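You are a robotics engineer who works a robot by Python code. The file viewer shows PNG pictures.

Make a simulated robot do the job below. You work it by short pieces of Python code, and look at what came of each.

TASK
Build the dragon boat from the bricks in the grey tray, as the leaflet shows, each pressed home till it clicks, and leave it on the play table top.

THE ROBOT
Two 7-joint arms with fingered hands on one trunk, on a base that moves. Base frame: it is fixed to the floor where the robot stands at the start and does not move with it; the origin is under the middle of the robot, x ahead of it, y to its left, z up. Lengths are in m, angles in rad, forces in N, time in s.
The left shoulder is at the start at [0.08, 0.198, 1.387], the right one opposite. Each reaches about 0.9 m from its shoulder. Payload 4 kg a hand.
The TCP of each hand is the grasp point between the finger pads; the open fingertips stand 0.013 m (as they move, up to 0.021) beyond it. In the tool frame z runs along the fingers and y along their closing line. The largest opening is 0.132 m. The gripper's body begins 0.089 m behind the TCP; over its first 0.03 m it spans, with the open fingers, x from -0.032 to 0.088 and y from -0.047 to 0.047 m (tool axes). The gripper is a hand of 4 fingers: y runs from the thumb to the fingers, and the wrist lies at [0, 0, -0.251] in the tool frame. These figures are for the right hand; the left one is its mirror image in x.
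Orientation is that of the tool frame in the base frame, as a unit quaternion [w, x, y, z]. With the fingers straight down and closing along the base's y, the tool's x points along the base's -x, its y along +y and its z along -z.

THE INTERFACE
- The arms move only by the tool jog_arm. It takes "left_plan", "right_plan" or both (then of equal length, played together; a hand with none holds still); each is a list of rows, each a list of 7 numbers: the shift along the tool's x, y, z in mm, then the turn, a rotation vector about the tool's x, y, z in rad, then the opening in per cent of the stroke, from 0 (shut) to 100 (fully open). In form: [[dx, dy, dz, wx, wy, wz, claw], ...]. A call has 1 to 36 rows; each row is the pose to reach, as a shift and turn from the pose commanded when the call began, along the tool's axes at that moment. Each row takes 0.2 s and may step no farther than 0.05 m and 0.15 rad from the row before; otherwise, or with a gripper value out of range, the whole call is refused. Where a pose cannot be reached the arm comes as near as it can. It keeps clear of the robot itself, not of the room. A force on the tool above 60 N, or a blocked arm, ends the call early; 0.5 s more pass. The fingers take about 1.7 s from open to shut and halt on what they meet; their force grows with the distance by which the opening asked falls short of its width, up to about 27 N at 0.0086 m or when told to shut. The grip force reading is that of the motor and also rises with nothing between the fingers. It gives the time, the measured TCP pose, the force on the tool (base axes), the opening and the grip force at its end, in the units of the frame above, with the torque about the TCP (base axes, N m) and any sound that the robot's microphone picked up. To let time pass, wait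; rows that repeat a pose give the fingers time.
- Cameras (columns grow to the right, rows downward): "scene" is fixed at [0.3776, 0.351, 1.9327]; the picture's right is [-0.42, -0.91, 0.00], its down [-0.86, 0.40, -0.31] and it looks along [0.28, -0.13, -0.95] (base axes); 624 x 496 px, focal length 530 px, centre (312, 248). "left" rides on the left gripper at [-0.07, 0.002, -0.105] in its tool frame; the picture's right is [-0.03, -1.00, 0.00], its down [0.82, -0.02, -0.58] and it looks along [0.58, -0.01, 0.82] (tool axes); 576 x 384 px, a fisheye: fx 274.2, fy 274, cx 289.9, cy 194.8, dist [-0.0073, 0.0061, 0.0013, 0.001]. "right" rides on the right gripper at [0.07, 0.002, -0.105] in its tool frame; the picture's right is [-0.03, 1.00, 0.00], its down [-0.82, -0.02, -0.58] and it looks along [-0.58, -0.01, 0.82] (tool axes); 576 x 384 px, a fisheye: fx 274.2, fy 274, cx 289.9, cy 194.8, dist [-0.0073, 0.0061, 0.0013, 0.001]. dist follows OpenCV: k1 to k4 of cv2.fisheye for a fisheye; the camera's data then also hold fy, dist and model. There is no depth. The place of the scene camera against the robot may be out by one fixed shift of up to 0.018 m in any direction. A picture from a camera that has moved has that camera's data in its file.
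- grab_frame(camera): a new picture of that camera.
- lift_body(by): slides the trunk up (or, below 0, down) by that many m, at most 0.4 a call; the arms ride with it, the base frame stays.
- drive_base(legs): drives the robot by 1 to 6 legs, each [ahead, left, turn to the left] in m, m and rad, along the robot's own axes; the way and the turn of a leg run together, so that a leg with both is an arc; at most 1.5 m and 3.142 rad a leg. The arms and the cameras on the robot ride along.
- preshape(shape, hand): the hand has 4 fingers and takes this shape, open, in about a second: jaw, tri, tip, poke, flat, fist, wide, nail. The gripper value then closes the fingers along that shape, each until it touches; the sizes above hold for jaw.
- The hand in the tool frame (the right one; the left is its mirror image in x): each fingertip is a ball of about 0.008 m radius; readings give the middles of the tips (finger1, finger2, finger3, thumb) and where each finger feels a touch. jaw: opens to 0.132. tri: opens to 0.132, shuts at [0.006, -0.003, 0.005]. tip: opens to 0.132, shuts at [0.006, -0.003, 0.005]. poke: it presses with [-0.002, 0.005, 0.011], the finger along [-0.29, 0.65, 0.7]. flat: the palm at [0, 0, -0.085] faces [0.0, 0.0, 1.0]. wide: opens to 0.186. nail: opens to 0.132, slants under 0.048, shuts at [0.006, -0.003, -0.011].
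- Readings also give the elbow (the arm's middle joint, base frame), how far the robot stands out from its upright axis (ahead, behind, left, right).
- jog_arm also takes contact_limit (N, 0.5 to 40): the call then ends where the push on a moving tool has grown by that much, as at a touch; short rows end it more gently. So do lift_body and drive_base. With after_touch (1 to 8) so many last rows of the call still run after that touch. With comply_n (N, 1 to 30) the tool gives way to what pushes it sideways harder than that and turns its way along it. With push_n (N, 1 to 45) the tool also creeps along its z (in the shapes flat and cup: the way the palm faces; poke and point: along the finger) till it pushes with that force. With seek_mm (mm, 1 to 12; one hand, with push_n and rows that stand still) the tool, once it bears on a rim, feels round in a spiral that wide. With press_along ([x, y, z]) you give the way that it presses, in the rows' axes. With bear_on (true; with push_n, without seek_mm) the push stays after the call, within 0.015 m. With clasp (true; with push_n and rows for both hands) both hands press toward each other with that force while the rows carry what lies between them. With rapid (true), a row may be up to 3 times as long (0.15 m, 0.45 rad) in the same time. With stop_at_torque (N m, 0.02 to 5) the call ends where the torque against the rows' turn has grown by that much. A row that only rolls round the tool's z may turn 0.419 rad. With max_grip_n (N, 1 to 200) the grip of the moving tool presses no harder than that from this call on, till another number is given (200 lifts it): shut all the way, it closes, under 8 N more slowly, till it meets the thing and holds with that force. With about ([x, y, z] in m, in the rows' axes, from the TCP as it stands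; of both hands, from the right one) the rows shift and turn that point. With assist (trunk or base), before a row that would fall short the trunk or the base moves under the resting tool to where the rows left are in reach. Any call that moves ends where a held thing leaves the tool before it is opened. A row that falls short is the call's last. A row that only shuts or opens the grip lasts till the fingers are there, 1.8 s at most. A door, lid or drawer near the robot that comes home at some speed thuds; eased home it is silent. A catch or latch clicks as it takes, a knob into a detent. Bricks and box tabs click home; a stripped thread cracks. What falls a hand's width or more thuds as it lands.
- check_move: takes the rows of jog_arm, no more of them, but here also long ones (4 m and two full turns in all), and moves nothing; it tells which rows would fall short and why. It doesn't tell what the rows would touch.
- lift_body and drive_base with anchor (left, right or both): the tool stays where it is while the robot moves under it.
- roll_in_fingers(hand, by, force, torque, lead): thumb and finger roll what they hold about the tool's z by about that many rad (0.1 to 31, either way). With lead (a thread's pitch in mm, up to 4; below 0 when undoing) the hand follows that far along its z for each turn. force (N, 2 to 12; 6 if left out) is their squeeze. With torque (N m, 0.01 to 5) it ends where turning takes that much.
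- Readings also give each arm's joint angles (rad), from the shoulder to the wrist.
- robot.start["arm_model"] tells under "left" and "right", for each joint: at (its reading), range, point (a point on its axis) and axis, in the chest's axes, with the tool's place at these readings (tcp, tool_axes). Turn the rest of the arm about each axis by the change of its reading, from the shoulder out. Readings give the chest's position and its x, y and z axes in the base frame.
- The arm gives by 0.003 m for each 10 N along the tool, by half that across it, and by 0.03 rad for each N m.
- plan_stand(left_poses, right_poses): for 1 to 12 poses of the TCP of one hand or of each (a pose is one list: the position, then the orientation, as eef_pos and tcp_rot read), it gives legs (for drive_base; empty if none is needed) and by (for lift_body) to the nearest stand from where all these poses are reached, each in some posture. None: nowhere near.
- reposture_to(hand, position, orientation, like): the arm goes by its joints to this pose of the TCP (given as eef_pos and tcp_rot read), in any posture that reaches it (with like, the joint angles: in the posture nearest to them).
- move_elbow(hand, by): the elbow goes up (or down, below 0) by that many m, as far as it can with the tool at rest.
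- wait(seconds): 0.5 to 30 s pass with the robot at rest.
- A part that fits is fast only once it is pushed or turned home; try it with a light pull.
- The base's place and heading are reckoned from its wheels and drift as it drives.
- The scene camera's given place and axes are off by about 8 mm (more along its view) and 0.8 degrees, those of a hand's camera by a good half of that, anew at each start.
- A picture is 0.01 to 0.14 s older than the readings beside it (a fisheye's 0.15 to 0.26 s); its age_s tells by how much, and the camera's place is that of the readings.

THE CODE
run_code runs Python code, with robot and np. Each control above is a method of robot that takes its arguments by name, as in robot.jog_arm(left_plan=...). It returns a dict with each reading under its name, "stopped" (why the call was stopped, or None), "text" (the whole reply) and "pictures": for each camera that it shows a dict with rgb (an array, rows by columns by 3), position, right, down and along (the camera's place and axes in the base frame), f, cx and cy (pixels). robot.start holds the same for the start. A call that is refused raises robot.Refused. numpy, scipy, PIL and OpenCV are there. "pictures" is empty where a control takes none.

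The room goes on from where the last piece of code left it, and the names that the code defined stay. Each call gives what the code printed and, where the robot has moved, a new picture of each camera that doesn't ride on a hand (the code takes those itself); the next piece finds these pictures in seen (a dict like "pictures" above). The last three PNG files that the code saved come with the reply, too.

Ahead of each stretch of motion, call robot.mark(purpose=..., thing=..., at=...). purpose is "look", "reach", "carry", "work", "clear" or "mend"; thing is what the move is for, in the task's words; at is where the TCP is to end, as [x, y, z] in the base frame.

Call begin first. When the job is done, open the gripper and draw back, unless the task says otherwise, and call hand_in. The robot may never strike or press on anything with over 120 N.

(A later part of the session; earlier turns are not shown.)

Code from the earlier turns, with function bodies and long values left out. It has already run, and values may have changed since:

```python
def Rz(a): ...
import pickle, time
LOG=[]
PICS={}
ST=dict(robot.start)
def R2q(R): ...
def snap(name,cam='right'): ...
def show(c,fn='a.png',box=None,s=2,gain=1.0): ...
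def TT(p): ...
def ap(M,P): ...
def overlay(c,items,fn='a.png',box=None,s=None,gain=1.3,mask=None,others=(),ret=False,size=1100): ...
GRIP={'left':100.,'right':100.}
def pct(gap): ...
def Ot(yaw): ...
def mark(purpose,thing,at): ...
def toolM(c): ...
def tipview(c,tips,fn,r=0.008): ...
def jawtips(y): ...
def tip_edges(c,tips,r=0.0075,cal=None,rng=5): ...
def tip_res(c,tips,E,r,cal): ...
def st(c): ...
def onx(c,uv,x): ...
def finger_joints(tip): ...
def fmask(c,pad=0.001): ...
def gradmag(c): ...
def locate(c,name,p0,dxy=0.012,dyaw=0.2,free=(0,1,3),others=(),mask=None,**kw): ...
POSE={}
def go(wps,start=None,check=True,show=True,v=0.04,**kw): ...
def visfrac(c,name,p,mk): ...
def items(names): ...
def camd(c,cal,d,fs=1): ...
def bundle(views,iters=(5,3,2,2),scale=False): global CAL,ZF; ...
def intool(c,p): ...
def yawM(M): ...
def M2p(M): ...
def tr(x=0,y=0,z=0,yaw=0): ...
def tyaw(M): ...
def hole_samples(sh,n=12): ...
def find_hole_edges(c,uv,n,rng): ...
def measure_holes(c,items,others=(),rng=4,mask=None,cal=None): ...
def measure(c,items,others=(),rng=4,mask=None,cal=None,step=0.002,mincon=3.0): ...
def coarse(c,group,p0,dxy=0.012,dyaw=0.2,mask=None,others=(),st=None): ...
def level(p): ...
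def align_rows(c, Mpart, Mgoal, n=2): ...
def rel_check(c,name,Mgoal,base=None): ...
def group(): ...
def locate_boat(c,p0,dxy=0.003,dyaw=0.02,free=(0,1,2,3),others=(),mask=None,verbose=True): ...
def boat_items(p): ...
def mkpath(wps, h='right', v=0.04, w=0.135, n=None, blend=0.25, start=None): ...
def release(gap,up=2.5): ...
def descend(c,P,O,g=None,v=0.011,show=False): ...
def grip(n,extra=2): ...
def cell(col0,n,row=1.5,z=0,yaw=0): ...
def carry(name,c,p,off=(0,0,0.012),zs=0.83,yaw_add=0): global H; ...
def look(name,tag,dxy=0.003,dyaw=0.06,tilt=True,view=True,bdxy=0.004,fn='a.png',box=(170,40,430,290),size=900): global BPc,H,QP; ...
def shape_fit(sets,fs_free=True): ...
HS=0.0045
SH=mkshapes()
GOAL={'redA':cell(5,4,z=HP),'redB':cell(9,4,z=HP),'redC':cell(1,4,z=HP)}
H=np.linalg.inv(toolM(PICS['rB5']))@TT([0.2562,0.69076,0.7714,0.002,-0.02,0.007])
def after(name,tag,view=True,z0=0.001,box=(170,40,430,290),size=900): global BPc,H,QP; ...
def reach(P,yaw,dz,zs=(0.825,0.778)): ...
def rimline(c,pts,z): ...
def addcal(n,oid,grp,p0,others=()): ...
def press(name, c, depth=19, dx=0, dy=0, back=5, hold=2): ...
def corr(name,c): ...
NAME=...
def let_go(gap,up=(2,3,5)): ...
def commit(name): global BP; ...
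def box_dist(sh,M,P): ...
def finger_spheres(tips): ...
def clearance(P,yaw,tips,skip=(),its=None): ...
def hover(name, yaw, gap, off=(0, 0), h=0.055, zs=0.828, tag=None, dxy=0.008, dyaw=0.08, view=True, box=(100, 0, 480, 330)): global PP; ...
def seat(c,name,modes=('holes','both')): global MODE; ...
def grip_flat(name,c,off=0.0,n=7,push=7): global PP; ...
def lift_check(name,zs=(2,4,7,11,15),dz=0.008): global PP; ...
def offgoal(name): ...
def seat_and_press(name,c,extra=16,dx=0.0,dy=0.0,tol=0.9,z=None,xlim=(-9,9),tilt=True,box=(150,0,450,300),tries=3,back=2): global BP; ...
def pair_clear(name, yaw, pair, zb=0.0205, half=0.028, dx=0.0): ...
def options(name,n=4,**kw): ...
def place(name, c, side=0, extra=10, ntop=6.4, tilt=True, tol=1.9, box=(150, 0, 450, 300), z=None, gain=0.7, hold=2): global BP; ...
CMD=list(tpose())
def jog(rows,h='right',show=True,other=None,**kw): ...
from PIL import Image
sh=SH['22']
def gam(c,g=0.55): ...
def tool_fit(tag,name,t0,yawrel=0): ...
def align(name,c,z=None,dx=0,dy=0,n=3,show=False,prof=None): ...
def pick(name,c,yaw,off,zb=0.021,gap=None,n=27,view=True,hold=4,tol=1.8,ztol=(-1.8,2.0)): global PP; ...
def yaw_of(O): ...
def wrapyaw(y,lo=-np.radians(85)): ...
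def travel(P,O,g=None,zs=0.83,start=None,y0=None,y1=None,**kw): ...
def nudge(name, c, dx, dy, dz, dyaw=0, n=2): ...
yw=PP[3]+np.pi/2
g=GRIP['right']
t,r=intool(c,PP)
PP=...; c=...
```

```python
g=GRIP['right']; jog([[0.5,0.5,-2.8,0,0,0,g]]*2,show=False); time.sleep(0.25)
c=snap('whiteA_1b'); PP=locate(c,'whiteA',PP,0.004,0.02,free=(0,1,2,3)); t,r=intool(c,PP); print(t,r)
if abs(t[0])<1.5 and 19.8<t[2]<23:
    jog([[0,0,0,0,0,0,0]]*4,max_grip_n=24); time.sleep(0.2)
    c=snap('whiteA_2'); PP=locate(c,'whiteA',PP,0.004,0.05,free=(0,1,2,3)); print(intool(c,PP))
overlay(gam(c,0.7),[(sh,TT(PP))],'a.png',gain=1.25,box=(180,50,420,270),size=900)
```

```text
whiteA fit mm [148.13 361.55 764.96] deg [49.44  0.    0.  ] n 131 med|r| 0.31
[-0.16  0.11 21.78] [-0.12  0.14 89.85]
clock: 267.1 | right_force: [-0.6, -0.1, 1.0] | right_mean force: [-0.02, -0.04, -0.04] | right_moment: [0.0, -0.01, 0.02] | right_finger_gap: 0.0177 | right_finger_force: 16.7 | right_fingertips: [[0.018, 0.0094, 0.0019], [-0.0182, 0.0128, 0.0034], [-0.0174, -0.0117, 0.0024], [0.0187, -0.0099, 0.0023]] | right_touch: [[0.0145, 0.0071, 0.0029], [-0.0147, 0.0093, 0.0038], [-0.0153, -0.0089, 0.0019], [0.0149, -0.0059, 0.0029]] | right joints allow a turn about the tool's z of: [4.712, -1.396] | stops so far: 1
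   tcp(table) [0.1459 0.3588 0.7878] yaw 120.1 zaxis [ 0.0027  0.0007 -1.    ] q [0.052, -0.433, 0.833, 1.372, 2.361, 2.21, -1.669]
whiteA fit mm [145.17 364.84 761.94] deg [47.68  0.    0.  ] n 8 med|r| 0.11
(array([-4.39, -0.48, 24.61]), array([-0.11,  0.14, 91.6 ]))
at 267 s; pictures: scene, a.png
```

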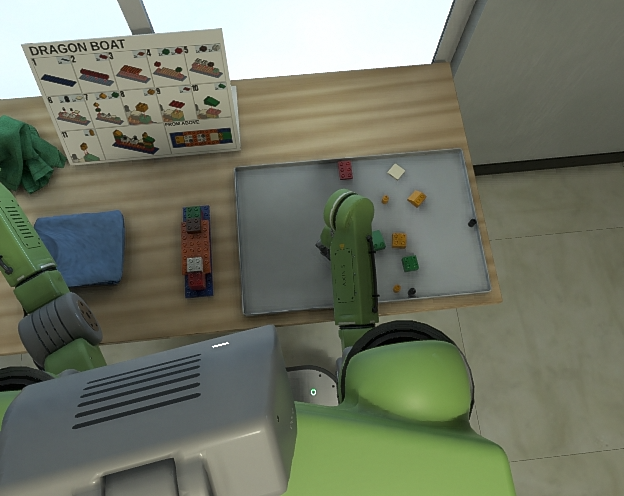

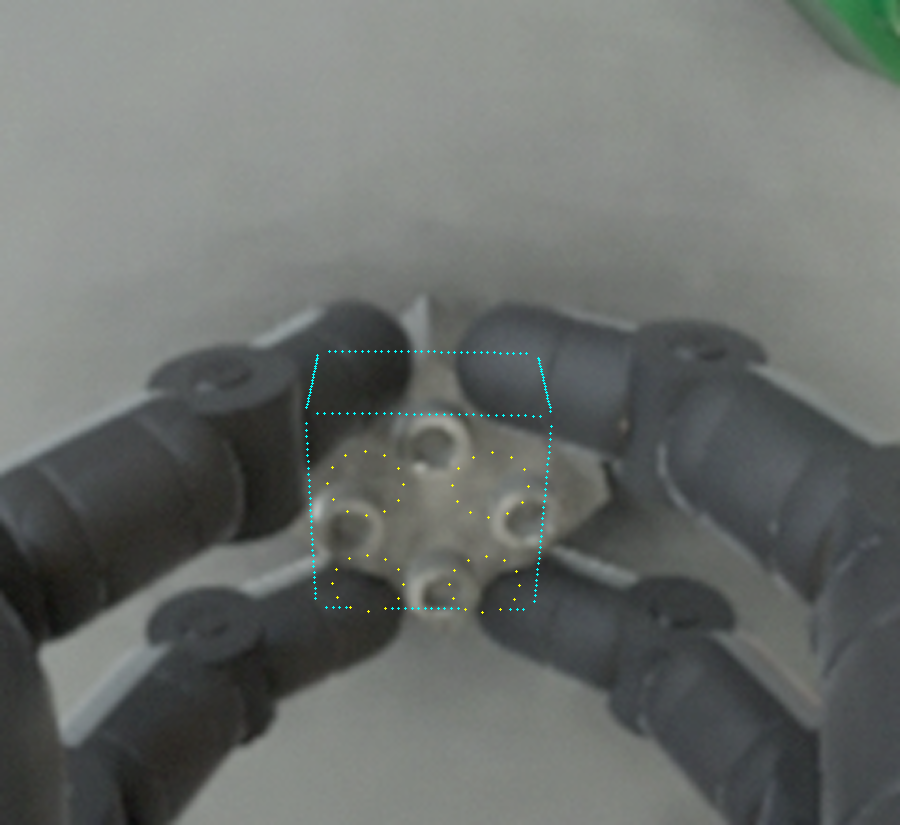

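```python
c=snap('whiteA_3'); p0=np.r_[ap(toolM(c),[0.001,0,0.022]),yw+np.radians(45),0,0]
nomask=np.zeros((384,576),bool)
PP=locate(c,'whiteA',p0,0.004,0.12,free=(0,1,2,3),mask=nomask); print(intool(c,PP))
PP=locate(c,'whiteA',PP,0,free=(0,1,2,3)); print(intool(c,PP))
overlay(gam(c,0.7),[(sh,TT(PP))],'a.png',gain=1.25,box=(230,100,370,230),size=900)
Hh=np.linalg.inv(toolM(c))@TT(PP)
for k in range(4):
    Mt=GOAL['whiteA']@tr(yaw=k*np.pi/2)@np.linalg.inv(Hh)
    print(k,np.degrees(tyaw(Mt)).round(),clearance(Mt[:3,3],tyaw(Mt),c['tips'],its={k:GOAL[k] for k in('brown','whiteB','or1','or2')}))
```

```text
whiteA fit mm [147.54 360.89 765.69] deg [187.05   0.     0.  ] n 93 med|r| 0.29
(array([-0.02,  0.96, 20.85]), array([ -0.16,  -0.05, -47.77]))
whiteA fit mm [147.33 361.32 764.88] deg [186.57   0.     0.  ] n 46 med|r| 0.19
(array([-0.46,  0.78, 21.67]), array([ -0.16,  -0.05, -47.29]))
0 -47.0 [('brown', np.float64(1.1)), ('whiteB', np.float64(1.5))]
1 43.0 [('brown', np.float64(1.6)), ('whiteB', np.float64(3.0))]
2 133.0 [('whiteB', np.float64(1.1)), ('brown', np.float64(1.5))]
3 -137.0 [('whiteB', np.float64(1.6)), ('brown', np.float64(3.0))]
at 267 s; pictures: a.png
```

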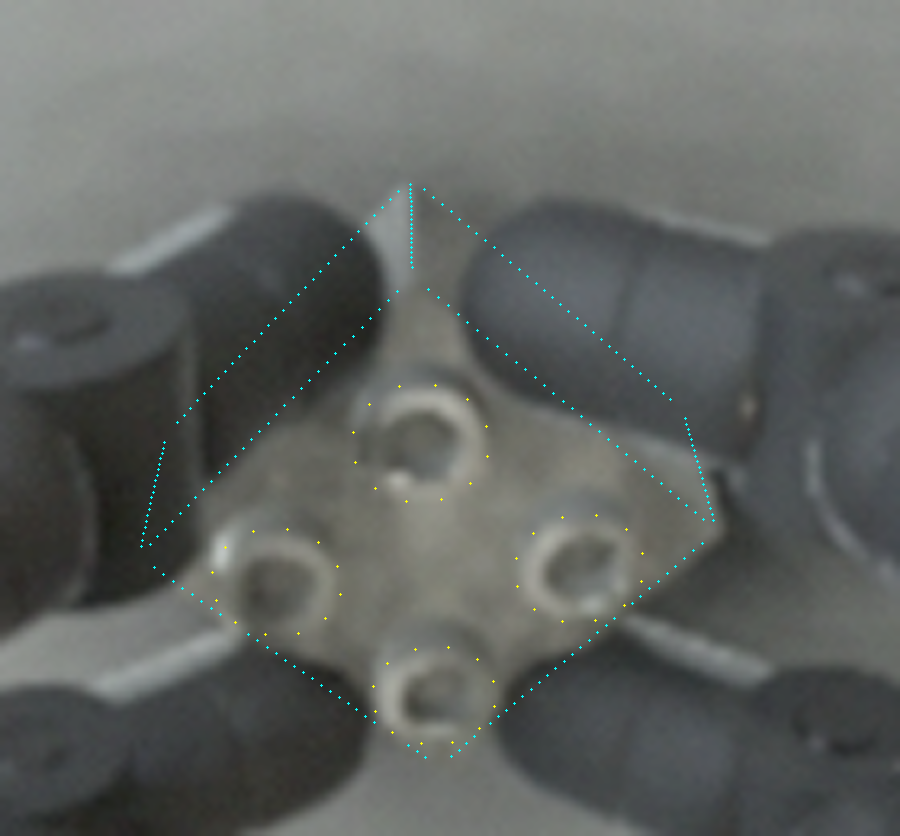

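```python
c,t,r=lift_check('whiteA',zs=(2,5,10,18))
print(ST['right_finger_force'])
if t[2]<24:
    print(np.degrees(PP[3]))
    carry('whiteA',c,PP,off=(0,0,0.026),zs=0.85,yaw_add=np.pi); time.sleep(0.25)
    c=look('whiteA','whiteA_5',box=(150,0,450,300),bdxy=0.007)
```

```text
clock: 268.4 | right_force: [0.2, 0.4, -0.3] | right_moment: [0.03, 0.01, -0.03] | right_finger_gap: 0.0177 | right_finger_force: 17.0 | right_fingertips: [[0.018, 0.0094, 0.0019], [-0.0182, 0.0128, 0.0034], [-0.0174, -0.0117, 0.0024], [0.0187, -0.0099, 0.0023]] | right_touch: [[0.0145, 0.0071, 0.0036], [-0.0154, 0.0089, 0.003], [-0.0146, -0.0082, 0.0013], [0.0165, -0.0064, 0.0017]] | right joints allow a turn about the tool's z of: [4.887, -1.396] | stops so far: 1
   tcp(table) [0.1458 0.3612 0.8055] yaw 120.25 zaxis [ 0.0027  0.0007 -1.    ] q [0.052, -0.454, 0.89, 1.379, 2.316, 2.281, -1.716]
whiteA fit mm [146.66 362.04 781.98] deg [-173.44   -0.06   -0.07] n 45 med|r| 0.21
whiteA fit mm [147.21 361.24 782.93] deg [-173.14   -1.03   -0.39] n 43 med|r| 0.23
[-0.07  1.01 21.61] [ -1.02   0.56 -47.56]
17.0
-173.14071886917955
target yaw 133.4
clock: 271.2 | right_force: [0.2, 0.5, 0.0] | right_moment: [0.0, -0.01, 0.02] | right_finger_gap: 0.0166 | right_finger_force: 16.7 | right_fingertips: [[0.018, 0.0094, 0.0019], [-0.0184, 0.0127, 0.0037], [-0.0174, -0.0117, 0.0024], [0.0195, -0.0089, 0.0028]] | right_touch: [[0.0146, 0.0069, 0.004], [-0.0141, 0.0089, 0.0036], [-0.0154, -0.0081, 0.002], [0.016, -0.0058, 0.003]] | right joints allow a turn about the tool's z of: [3.84, -2.269] | stops so far: 1
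   tcp(table) [0.1945 0.6933 0.8387] yaw 114.65 zaxis [ 0.0072  0.0001 -1.    ] q [-0.679, 0.288, 0.539, 0.97, 2.335, 2.244, -0.864]
whiteA fit mm [195.46 695.2  817.98] deg [-179.72    0.13   -0.76] n 43 med|r| 0.12
boat fit mm [194.85 690.98 758.9 ] deg [1.07 0.   0.  ] n 763 med|r| 0.37
   off goal [  0.69   4.21  27.07 179.22   0.11  -0.76] in tool (array([ 0.9,  0.7, 20.1]), array([  0.26,   0.64, -46.49]))
at 271 s; pictures: scene, a.png
```

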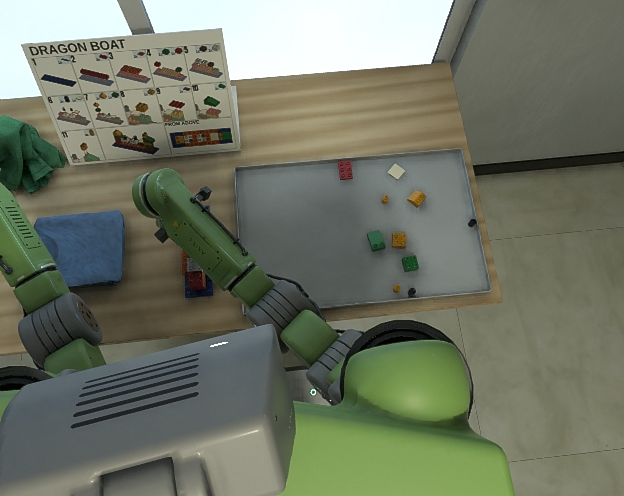

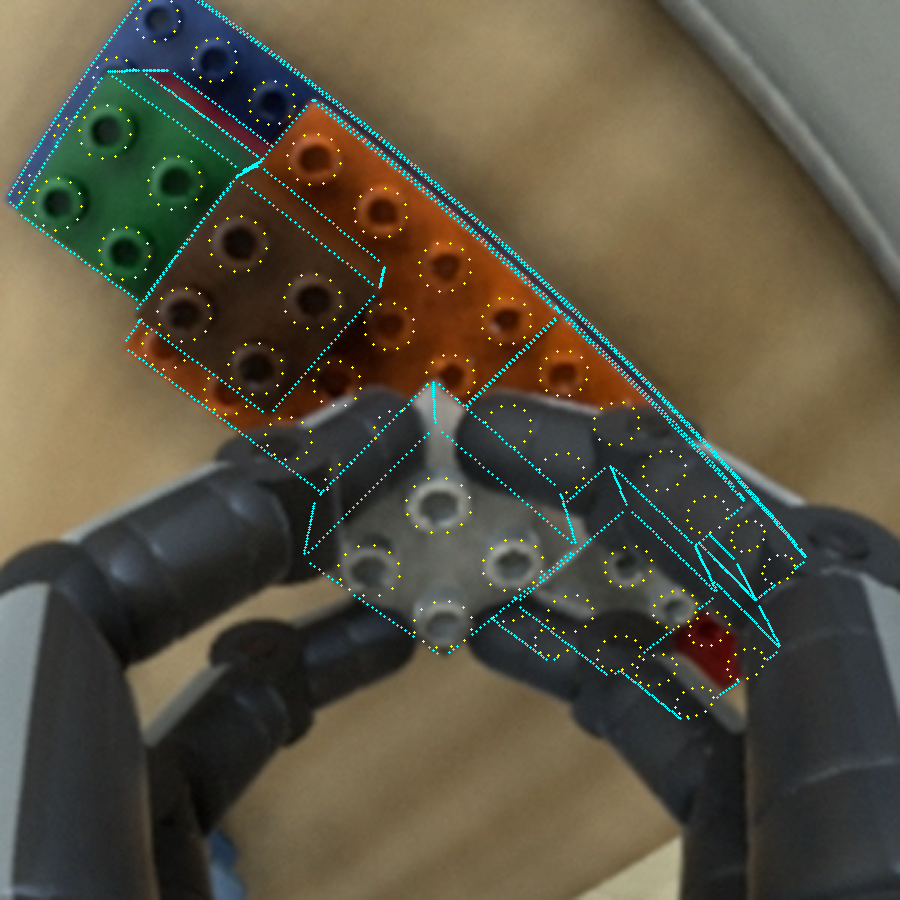

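```python
QP=M2p(TT(QP)@tr(yaw=np.pi)); H=H@tr(yaw=np.pi); print(offgoal('whiteA'))
QP[4:]*=0.5
BP=level(BPc); BP[2]=0.7595
align('whiteA',c,z=HS+0.002,prof=[(0.6,0.1),(1,0.35),(1,0.65),(1,0.9),(1,1)]); time.sleep(0.25)
c=look('whiteA','whiteA_6',dxy=0.0015,dyaw=0.02,box=(180,50,420,270)); print(ST['right_force'])
```

```text
[ 0.6904  4.2091 27.0723 -0.7951  0.1134 -0.7601]
whiteA fit mm [196.2  689.51 797.78] deg [ 2.39 -1.22 -0.14] n 42 med|r| 0.27
boat fit mm [195.3  690.62 759.9 ] deg [1.02 0.   0.  ] n 633 med|r| 0.37
   off goal [ 0.89 -1.12  5.88  1.37 -1.22 -0.12] in tool (array([ 0.49,  1.11, 20.96]), array([  0.63,   1.42, 131.87]))
[0.2, 0.1, -0.6]
at 273 s; pictures: scene, a.png
```

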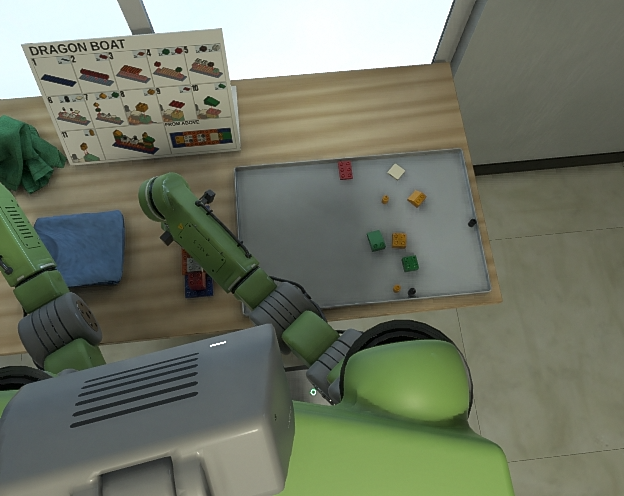

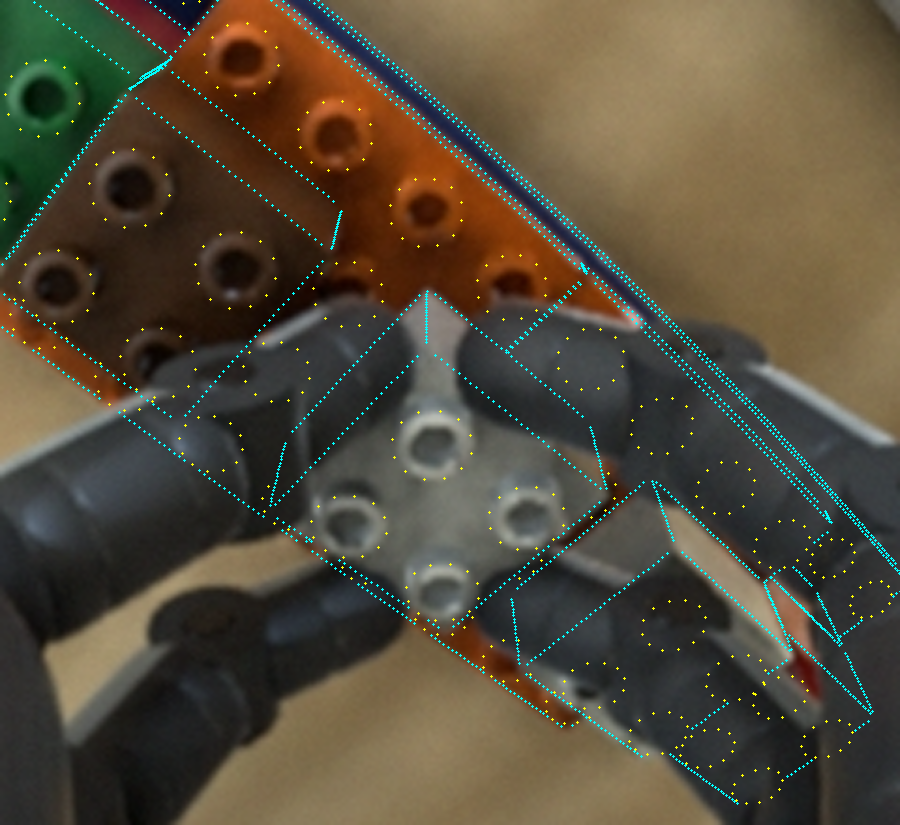

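```python
def push(name,c,depth=14,back=5.5,side=(-1.2,-0.9)):
    mark('work',NAME[name],st(c)[0]-[0,0,0.004]); g=GRIP['right']
    d=toolM(c)[:3,:3].T@[side[0],side[1],0]
    rows=[[0,0,0.25*depth],[0.2*d[0],0.2*d[1],0.65*depth],[0.6*d[0],0.6*d[1],depth],[d[0],d[1],depth],[0.6*d[0],0.6*d[1],0.5*(depth+back)],[0,0,back]]
    res=jog([[*r,0,0,0,g] for r in rows]); clk='click' in res['text']; print('CLICK' if clk else 'no click heard'); return clk
o=offgoal('whiteA')
nudge('whiteA',c,-0.7*o[0],-0.6*o[1],-(o[2]-3.2),-0.8*o[3]); time.sleep(0.25)
c=look('whiteA','whiteA_7',dxy=0.0015,dyaw=0.02,view=False); print(ST['right_force']); o=offgoal('whiteA')
if np.hypot(o[0],o[1])<1.1:
    clk=push('whiteA',c,depth=o[2]+10.5,back=o[2]+1.5); time.sleep(0.25); c=after('whiteA','whiteA_p',box=(180,50,420,270))
```

```text
whiteA fit mm [194.12 690.27 794.42] deg [ 1.46 -1.11  0.25] n 42 med|r| 0.21
boat fit mm [193.93 690.06 758.56] deg [1.08 0.   0.  ] n 627 med|r| 0.38
   off goal [ 0.19  0.2   3.86  0.38 -1.1   0.27] in tool (array([ 0.36,  1.18, 20.99]), array([  0.25,   1.39, 131.8 ]))
[-0.4, 0.5, 1.7]
clock: 275.0 | right_force: [-0.3, 0.4, 6.1] | right_moment: [0.07, 0.14, 0.01] | right_finger_gap: 0.0171 | right_finger_force: 24.2 | right_fingertips: [[0.018, 0.0094, 0.0019], [-0.0184, 0.0127, 0.0037], [-0.0179, -0.0109, 0.0021], [0.018, -0.0086, 0.0022]] | right_touch: [[0.0137, 0.007, 0.0053], [-0.0151, 0.0095, 0.0049], [-0.0144, -0.0071, 0.0047], [0.0159, -0.0053, 0.0013]] | right joints allow a turn about the tool's z of: [3.84, -2.269] | stops so far: 1
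   tcp(table) [0.1938 0.6896 0.8138] yaw 114.4 zaxis [-0.0067  0.0043 -1.    ] q [-0.67, 0.302, 0.475, 0.958, 2.396, 2.157, -0.812]
no click heard
boat fit mm [196.05 691.54 759.25] deg [1.12 0.   0.  ] n 614 med|r| 0.41
   off goal [-0.34  0.16  1.37 -0.17 -0.03  0.19] in tool (array([ 0.52,  1.13, 19.8 ]), array([  0.13,  -0.08, 132.49])) score 18
at 275 s; pictures: scene, a.png
```

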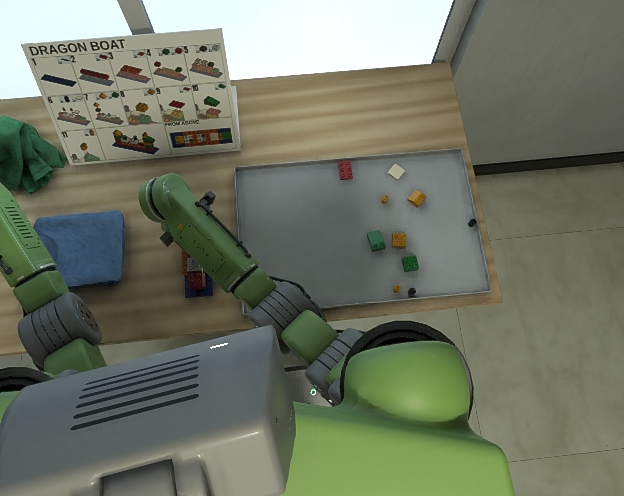

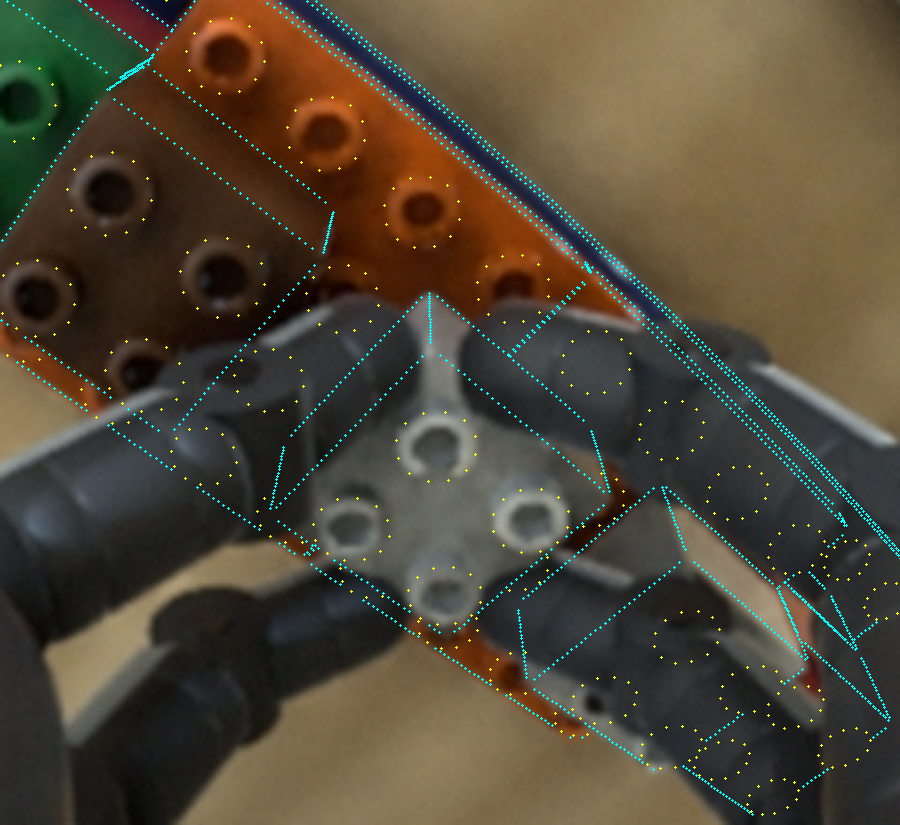

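```python
clk=push('whiteA',c,depth=12.5,back=0,side=(-1.2,-0.9)); time.sleep(0.25); c=after('whiteA','whiteA_p2',box=(180,50,420,270))
```

```text
clock: 276.6 | right_force: [0.2, 0.1, 5.6] | right_moment: [0.06, 0.33, 0.09] | right_finger_gap: 0.017 | right_finger_force: 24.0 | right_fingertips: [[0.018, 0.0107, 0.0025], [-0.0184, 0.0127, 0.0037], [-0.0179, -0.0109, 0.0021], [0.018, -0.0086, 0.0022]] | right_touch: [[0.0146, 0.0067, 0.0051], [-0.0146, 0.0088, 0.0053], [-0.0143, -0.0075, 0.005], [0.0158, -0.0049, 0.0022]] | right joints allow a turn about the tool's z of: [3.84, -2.269] | stops so far: 1
   tcp(table) [0.194  0.6896 0.8134] yaw 114.34 zaxis [-0.005   0.0033 -1.    ] q [-0.668, 0.305, 0.473, 0.953, 2.398, 2.157, -0.812]
no click heard
boat fit mm [195.65 690.57 760.05] deg [1.17 0.   0.  ] n 616 med|r| 0.4
   off goal [-0.04  0.33  1.15 -0.79  0.7   0.53] in tool (array([ 0.57,  0.91, 19.6 ]), array([ -0.28,  -0.86, 133.12])) score 25
at 277 s; pictures: scene, a.png
```

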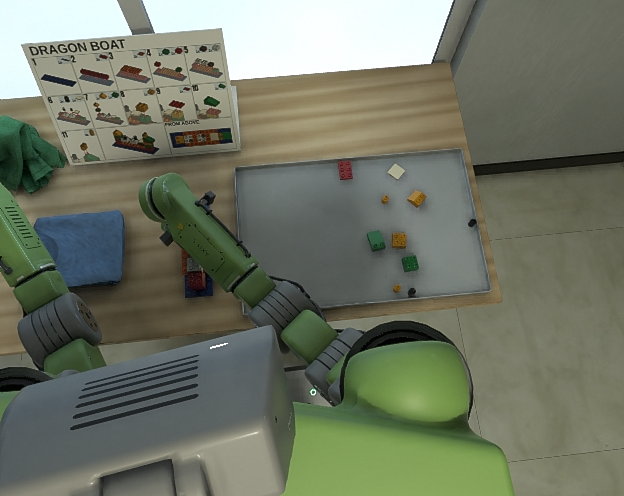

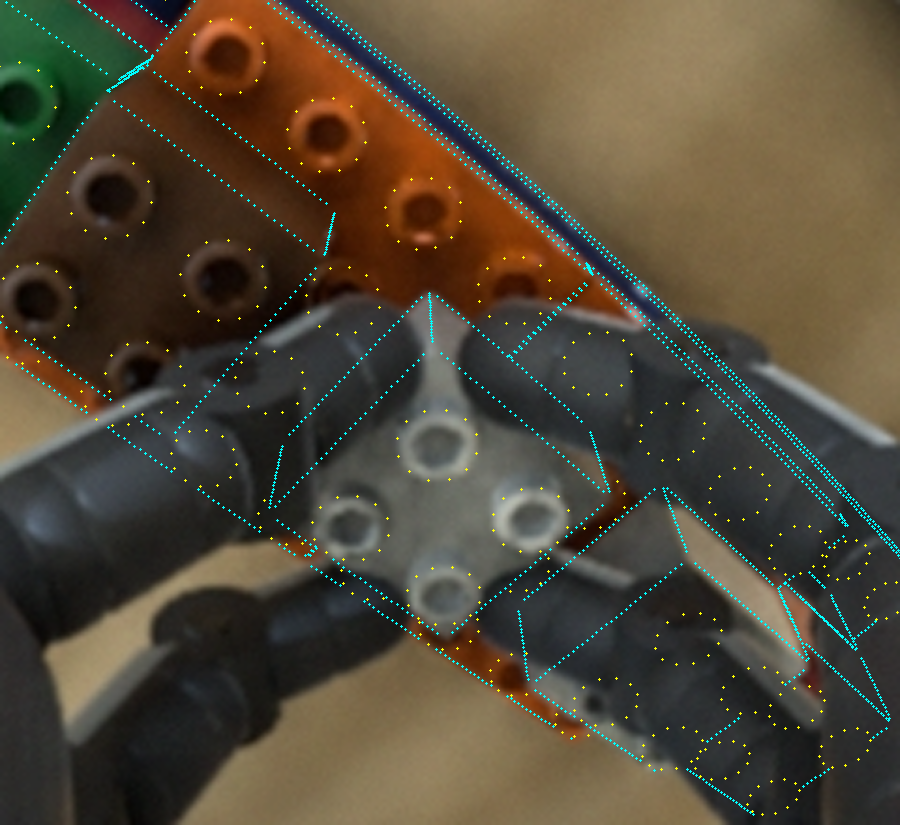

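```python
mark('work',NAME['whiteA'],st(c)[0]+[0,0,0.015])
g=pct(0.025)
rows=[[0,0,-2,0,0,0,0],[0,0,-4,0,0,0,g],[0,0,-7,0,0,0,g],[0,0,-14,0,0,0,g],[2,0,-23,0,0,0,g],[9,0,-27,0,0,0,pct(0.012)],[16,0,-27,0,0,0,0],[18,0,-27,0,0,0,0],[18,0,-27,0,0,0,0]]
res=jog(rows); time.sleep(0.25)
c=after('whiteA','whiteA_p3',box=(150,20,450,290))
```

```text
clock: 278.9 | right_force: [0.3, 0.4, 0.4] | right_moment: [0.0, -0.02, 0.02] | right_finger_gap: 0.0 | right_finger_force: 13.5 | right_fingertips: [[0.0184, 0.0073, 0.0057], [-0.0184, 0.0069, 0.0057], [-0.0174, -0.0069, 0.006], [0.0183, -0.0062, 0.0063]] | right joints allow a turn about the tool's z of: [4.014, -2.269] | stops so far: 1
   tcp(table) [0.2059 0.6769 0.837 ] yaw 114.08 zaxis [ 0.0028  0.0006 -1.    ] q [-0.637, 0.281, 0.545, 0.97, 2.337, 2.244, -0.897]
boat fit mm [195.41 690.23 758.96] deg [1.23 0.   0.  ] n 581 med|r| 0.33
   off goal [ 1.63 -2.53  5.92  0.2  -1.25  1.36] in tool (array([-13.93,   1.22,  39.44]), array([ -1.03,   2.16, 131.97])) score 8
at 279 s; pictures: scene, a.png
```

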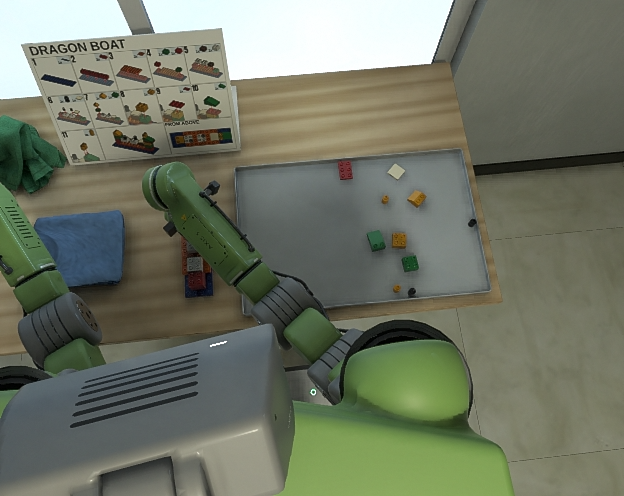

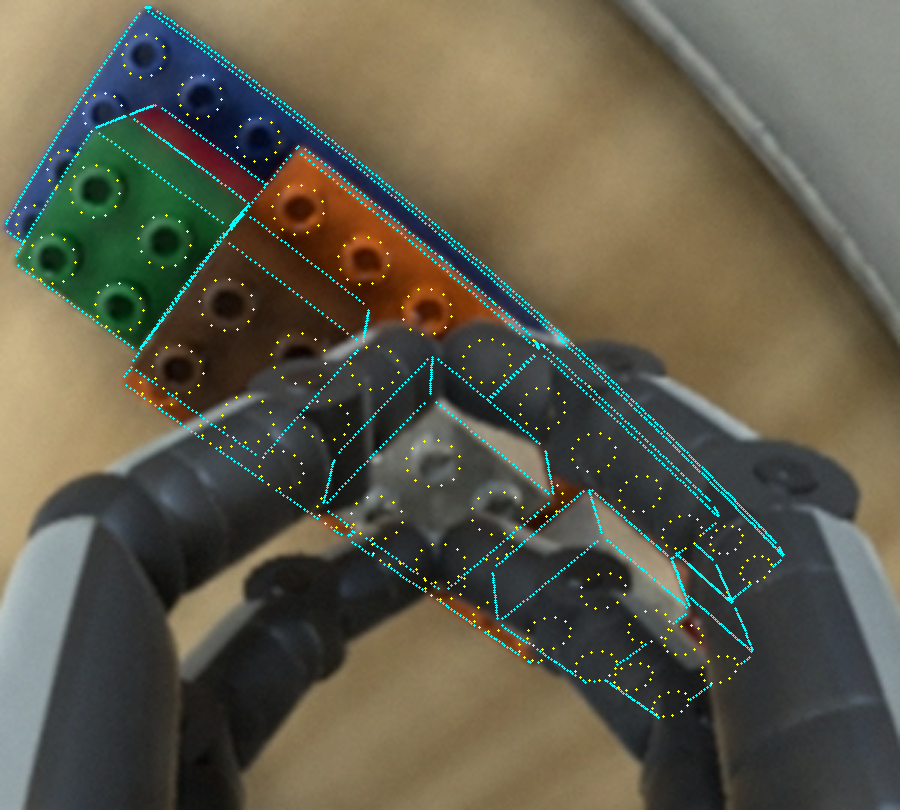

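```python
Mg=np.linalg.inv(toolM(c))@TT(BPc)@GOAL['whiteA']; tg=Mg[:3,3]*1000; print(tg)
dx,dy=(tg[0]+18)*0.8,tg[1]*0.8; free=tg[2]-1.2-19.2-4.5-14.3; D=free+13; print(dx,dy,free)
s=toolM(c)[:3,:3].T@[-1.2,-0.9,0]
rows=[[dx,dy,free*0.6],[dx,dy,free+2],[dx+0.2*s[0],dy+0.2*s[1],free+8],[dx+0.6*s[0],dy+0.6*s[1],D],[dx+s[0],dy+s[1],D]]
res=jog([[*r,0,0,0,0] for r in rows]); time.sleep(0.2)
c=after('whiteA','whiteA_p4',box=(150,20,450,290))
```

```text
[-16.9107   0.7425  45.3504]
0.8714574941209208 0.5940225553358343 6.15044211332863
clock: 280.1 | right_force: [1.2, 1.9, 15.5] | right_moment: [0.24, 0.11, -0.02] | right_finger_gap: 0.0 | right_finger_force: 23.8 | right_fingertips: [[0.0177, 0.0054, 0.006], [-0.0177, 0.0043, 0.0032], [-0.0188, -0.005, 0.0042], [0.0181, -0.0043, 0.005]] | right joints allow a turn about the tool's z of: [3.84, -2.269] | heard: click | stops so far: 1
   tcp(table) [0.2074 0.6759 0.8262] yaw 114.08 zaxis [ 0.0071  0.0073 -0.9999] q [-0.632, 0.29, 0.508, 0.969, 2.377, 2.189, -0.866]
boat fit mm [195.65 691.04 757.91] deg [1.18 0.   0.  ] n 536 med|r| 0.38
   off goal [ 1.94 -4.19 11.26  1.57 -0.24  1.72] in tool (array([-13.54,   2.4 ,  24.69]), array([ -1.89,   1.86, 130.52])) score 9
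at 280 s; pictures: scene, a.png
```

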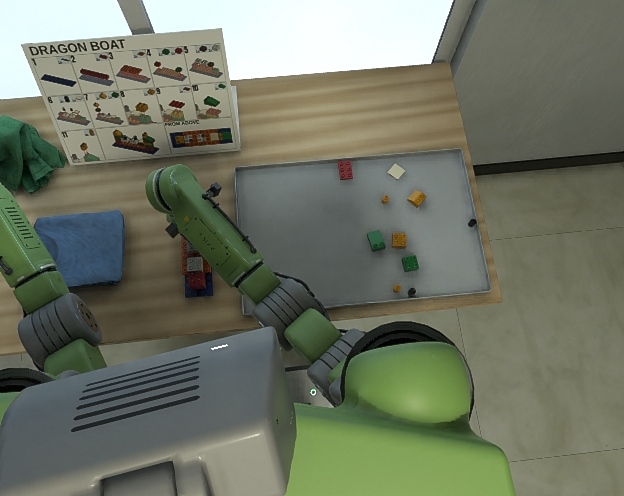

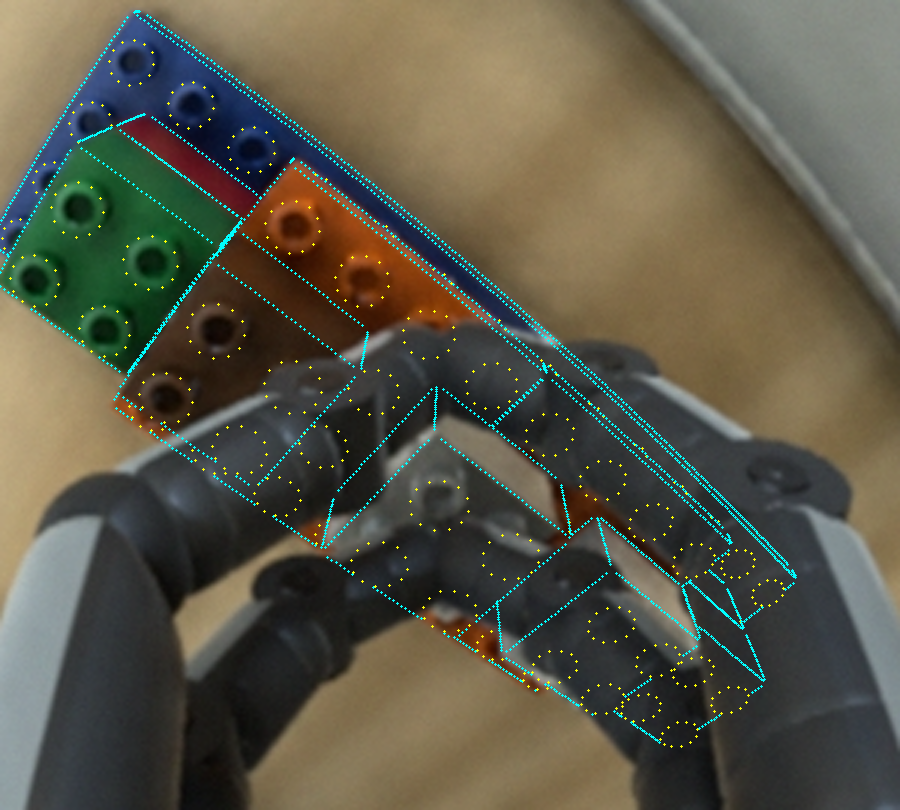

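```python
import re
for t in LOG:
    m=re.search(r'right_shape: (\w+)',t)
    if m and m.group(1)!='jaw':
        print(m.group(1),re.search(r'right_finger_gap: .*',t).group(0),re.search(r'right_fingertips: .*',t).group(0))
s=SH['rnd']; print(s.h,s.V.max(0),s.V.min(0),s.studs)
POSE['blackA'][:2]=0.046,0.205
for nm in('blackA','blackB','coneB','coneA'):
    print(nm)
    for y in range(-75,256,15):
        a=pair_clear(nm,np.radians(y),1,zb=0.020,half=0.0205)[0]; b=pair_clear(nm,np.radians(y),-1,zb=0.020,half=0.0205)[0]
        if max(a[1],b[1])>1: print('  ',y,'near',a,'far',b)
```

```text
nail right_finger_gap: 0.0728 right_fingertips: [[0.0188, 0.0424, 0.0041], [-0.0185, 0.0427, 0.0051], [-0.0179, -0.0428, 0.0069], [0.018, -0.0451, 0.0058]]
nail right_finger_gap: 0.074 right_fingertips: [[0.0184, 0.0449, 0.0049], [-0.0177, 0.0447, 0.0053], [-0.0179, -0.0455, 0.0061], [0.018, -0.045, 0.0064]]
0.0192 [0.0078 0.0078 0.0192] [-0.0078 -0.0078  0.    ] [[0.     0.     0.0192]]
blackA
blackB
   90 near ('wall', 4.9) far ('wall', 4.9)
coneB
   30 near ('wall', 7.9) far ('wall', -8.0)
   45 near ('wall', 3.2) far ('blackA', -10.8)
   210 near ('wall', -8.0) far ('wall', 7.9)
   225 near ('blackA', -10.8) far ('wall', 3.2)
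coneA
   -75 near ('yslope', 8.3) far ('gslope', 25.4)
   -60 near ('yslope', 3.6) far ('gslope', 21.5)
   -45 near ('yslope', 6.1) far ('gslope', 23.4)
   -30 near ('yslope', 14.6) far ('yslope', 25.0)
   -15 near ('tile', 18.3) far ('yslope', 20.1)
   0 near ('tile', 17.9) far ('yslope', 18.4)
   15 near ('tile', 20.9) far ('yslope', 21.0)
   30 near ('tile', 25.9) far ('yslope', 12.6)
   45 near ('tile', 32.8) far ('yslope', 4.6)
   60 near ('tile', 34.2) far ('yslope', 4.2)
   75 near ('gslope', 35.3) far ('yslope', 9.3)
   90 near ('gslope', 33.6) far ('yslope', 11.4)
   105 near ('gslope', 25.4) far ('yslope', 8.3)
   120 near ('gslope', 21.5) far ('yslope', 3.6)
   135 near ('gslope', 23.4) far ('yslope', 6.1)
   150 near ('yslope', 25.0) far ('yslope', 14.6)
   165 near ('yslope', 20.1) far ('tile', 18.3)
   180 near ('yslope', 18.4) far ('tile', 17.9)
   195 near ('yslope', 21.0) far ('tile', 20.9)
   210 near ('yslope', 12.6) far ('tile', 25.9)
   225 near ('yslope', 4.6) far ('tile', 32.8)
   240 near ('yslope', 4.2) far ('tile', 34.2)
   255 near ('yslope', 9.3) far ('gslope', 35.3)
at 280 s; pictures: none, as the robot has not moved
```

```python
def pc2(name,yaw,pair,zb,half,dy=0,dx=0):
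    P=POSE[name][:3]+Rz(yaw)@[0.018*pair+dx,dy,0]+[0,0,zb]; res={}
    for yf in(half,(half+0.006)/2,0.006):
        tips=[(0.018*pair,half,0.005),(0.018*pair,-half,0.005),(-0.018*pair,yf,0.005),(-0.018*pair,-yf,0.005)]
        for k,v in clearance(P,yaw,tips,[name]): res[k]=min(res.get(k,99),float(v))
    return sorted(res.items(),key=lambda a:a[1])[:3]
for y in range(-45,46,5): print('A',y,pc2('blackA',np.radians(y),1,0.020,0.0185))
for y in range(70,115,5): print('B',y,pc2('blackB',np.radians(y),1,0.020,0.0185))
r=robot.grab_frame(camera='scene'); im=r['pictures']['scene']['rgb']
Image.fromarray(np.asarray(im).astype(np.uint8)).crop((320,140,500,320)).resize((1080,1080),Image.BICUBIC).save('s.png')
for k in ['greenA_0','redA0','rC0','or1_0','red22_0']:
    print(k,k in PICS)
show(PICS['red22_0'],'b.png',gain=1.3)
```

```text
A -45 [('wall', -5.1), ('greenB', -0.5), ('coneB', 0.1)]
A -40 [('wall', -4.2), ('coneB', -1.8)]
A -35 [('coneB', -3.5), ('wall', -3.0)]
A -30 [('coneB', -4.9), ('greenB', -2.7), ('wall', -1.6)]
A -25 [('coneB', -5.8), ('greenB', -2.8), ('wall', -0.0)]
A -20 [('coneB', -6.1), ('greenB', -2.6), ('wall', 1.6)]
A -15 [('coneB', -6.0), ('greenB', -1.1)]
A -10 [('coneB', -5.4), ('greenB', 0.5)]
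A -5 [('coneB', -4.3), ('greenB', 2.0)]
A 0 [('coneB', -2.8), ('greenB', 2.6)]
A 5 [('coneB', -1.0), ('greenB', 3.1)]
A 10 [('coneB', 0.9), ('greenB', 1.4)]
A 15 [('greenB', -0.1), ('coneB', 1.1)]
A 20 [('coneB', -1.5), ('greenB', -1.2), ('wall', 1.6)]
A 25 [('coneB', -3.8), ('greenB', -2.0), ('wall', -0.0)]
A 30 [('coneB', -5.8), ('greenB', -2.6), ('wall', -1.6)]
A 35 [('coneB', -7.7), ('wall', -3.0)]
A 40 [('coneB', -9.0), ('wall', -4.2)]
A 45 [('coneB', -10.9), ('wall', -5.1)]
B 70 [('wall', -2.1), ('yslope', 75.8)]
B 75 [('wall', -0.5), ('yslope', 73.8)]
B 80 [('wall', 1.3), ('yslope', 71.9)]
B 85 [('wall', 3.1), ('yslope', 70.2)]
B 90 [('wall', 4.9), ('yslope', 68.9)]
B 95 [('wall', 3.1), ('yslope', 68.0)]
B 100 [('wall', 1.3), ('yslope', 67.5)]
B 105 [('wall', -0.5), ('yslope', 67.5)]
B 110 [('wall', -2.1), ('yslope', 68.0)]
greenA_0 True
redA0 False
rC0 True
or1_0 True
red22_0 True
at 280 s; pictures: s.png, b.png
```

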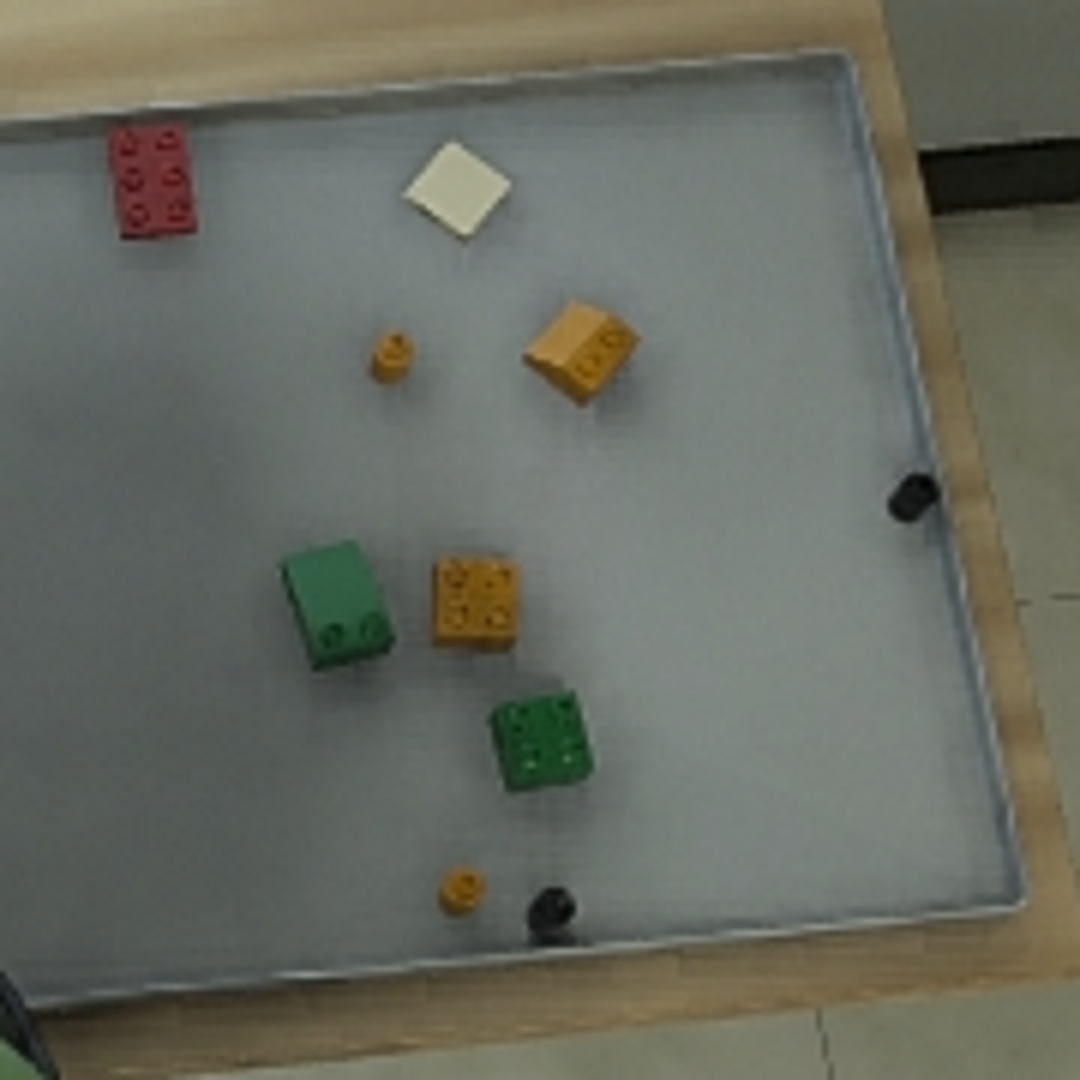

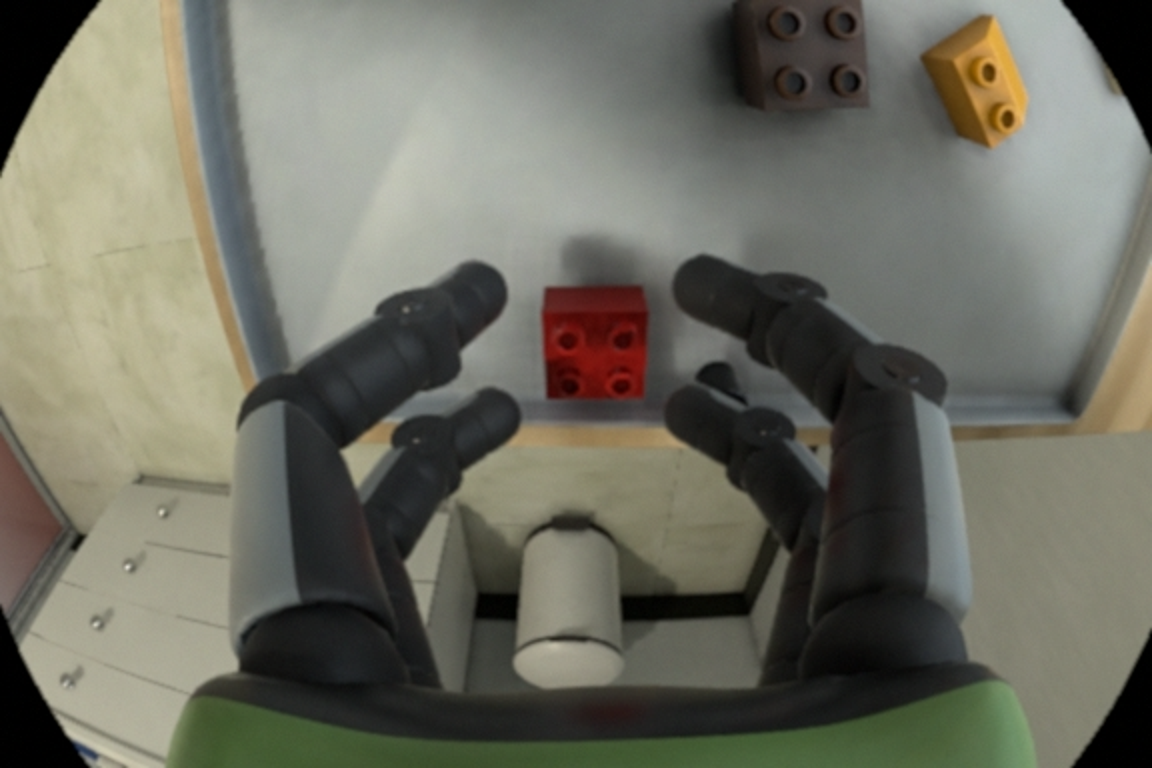

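```python
LAST='whiteA'; commit('whiteA')
GOAL['blackA'],GOAL['blackB']=GOAL['blackB'],GOAL['blackA']
print(NAME['blackB'])
c=hover('blackB',np.pi/2,0.026,off=(0.018,0),zs=0.856,h=0.05,box=(180,40,400,260))
```

```text
black round brick
blackB fit mm [199.64  35.78 763.49] deg [-47.21   0.     0.  ] n 45 med|r| 0.43
blackB fit mm [199.02  40.1  752.74] deg [-47.21   0.     0.  ] n 55 med|r| 0.42
(array([15.37,  1.07, 59.06]), array([  0.04,  -0.11, 137.45])) gap 0.027 q [0.705, 0.257, 0.572, 0.887, 2.412, 2.122, -1.41]
at 285 s; pictures: scene, a.png
```

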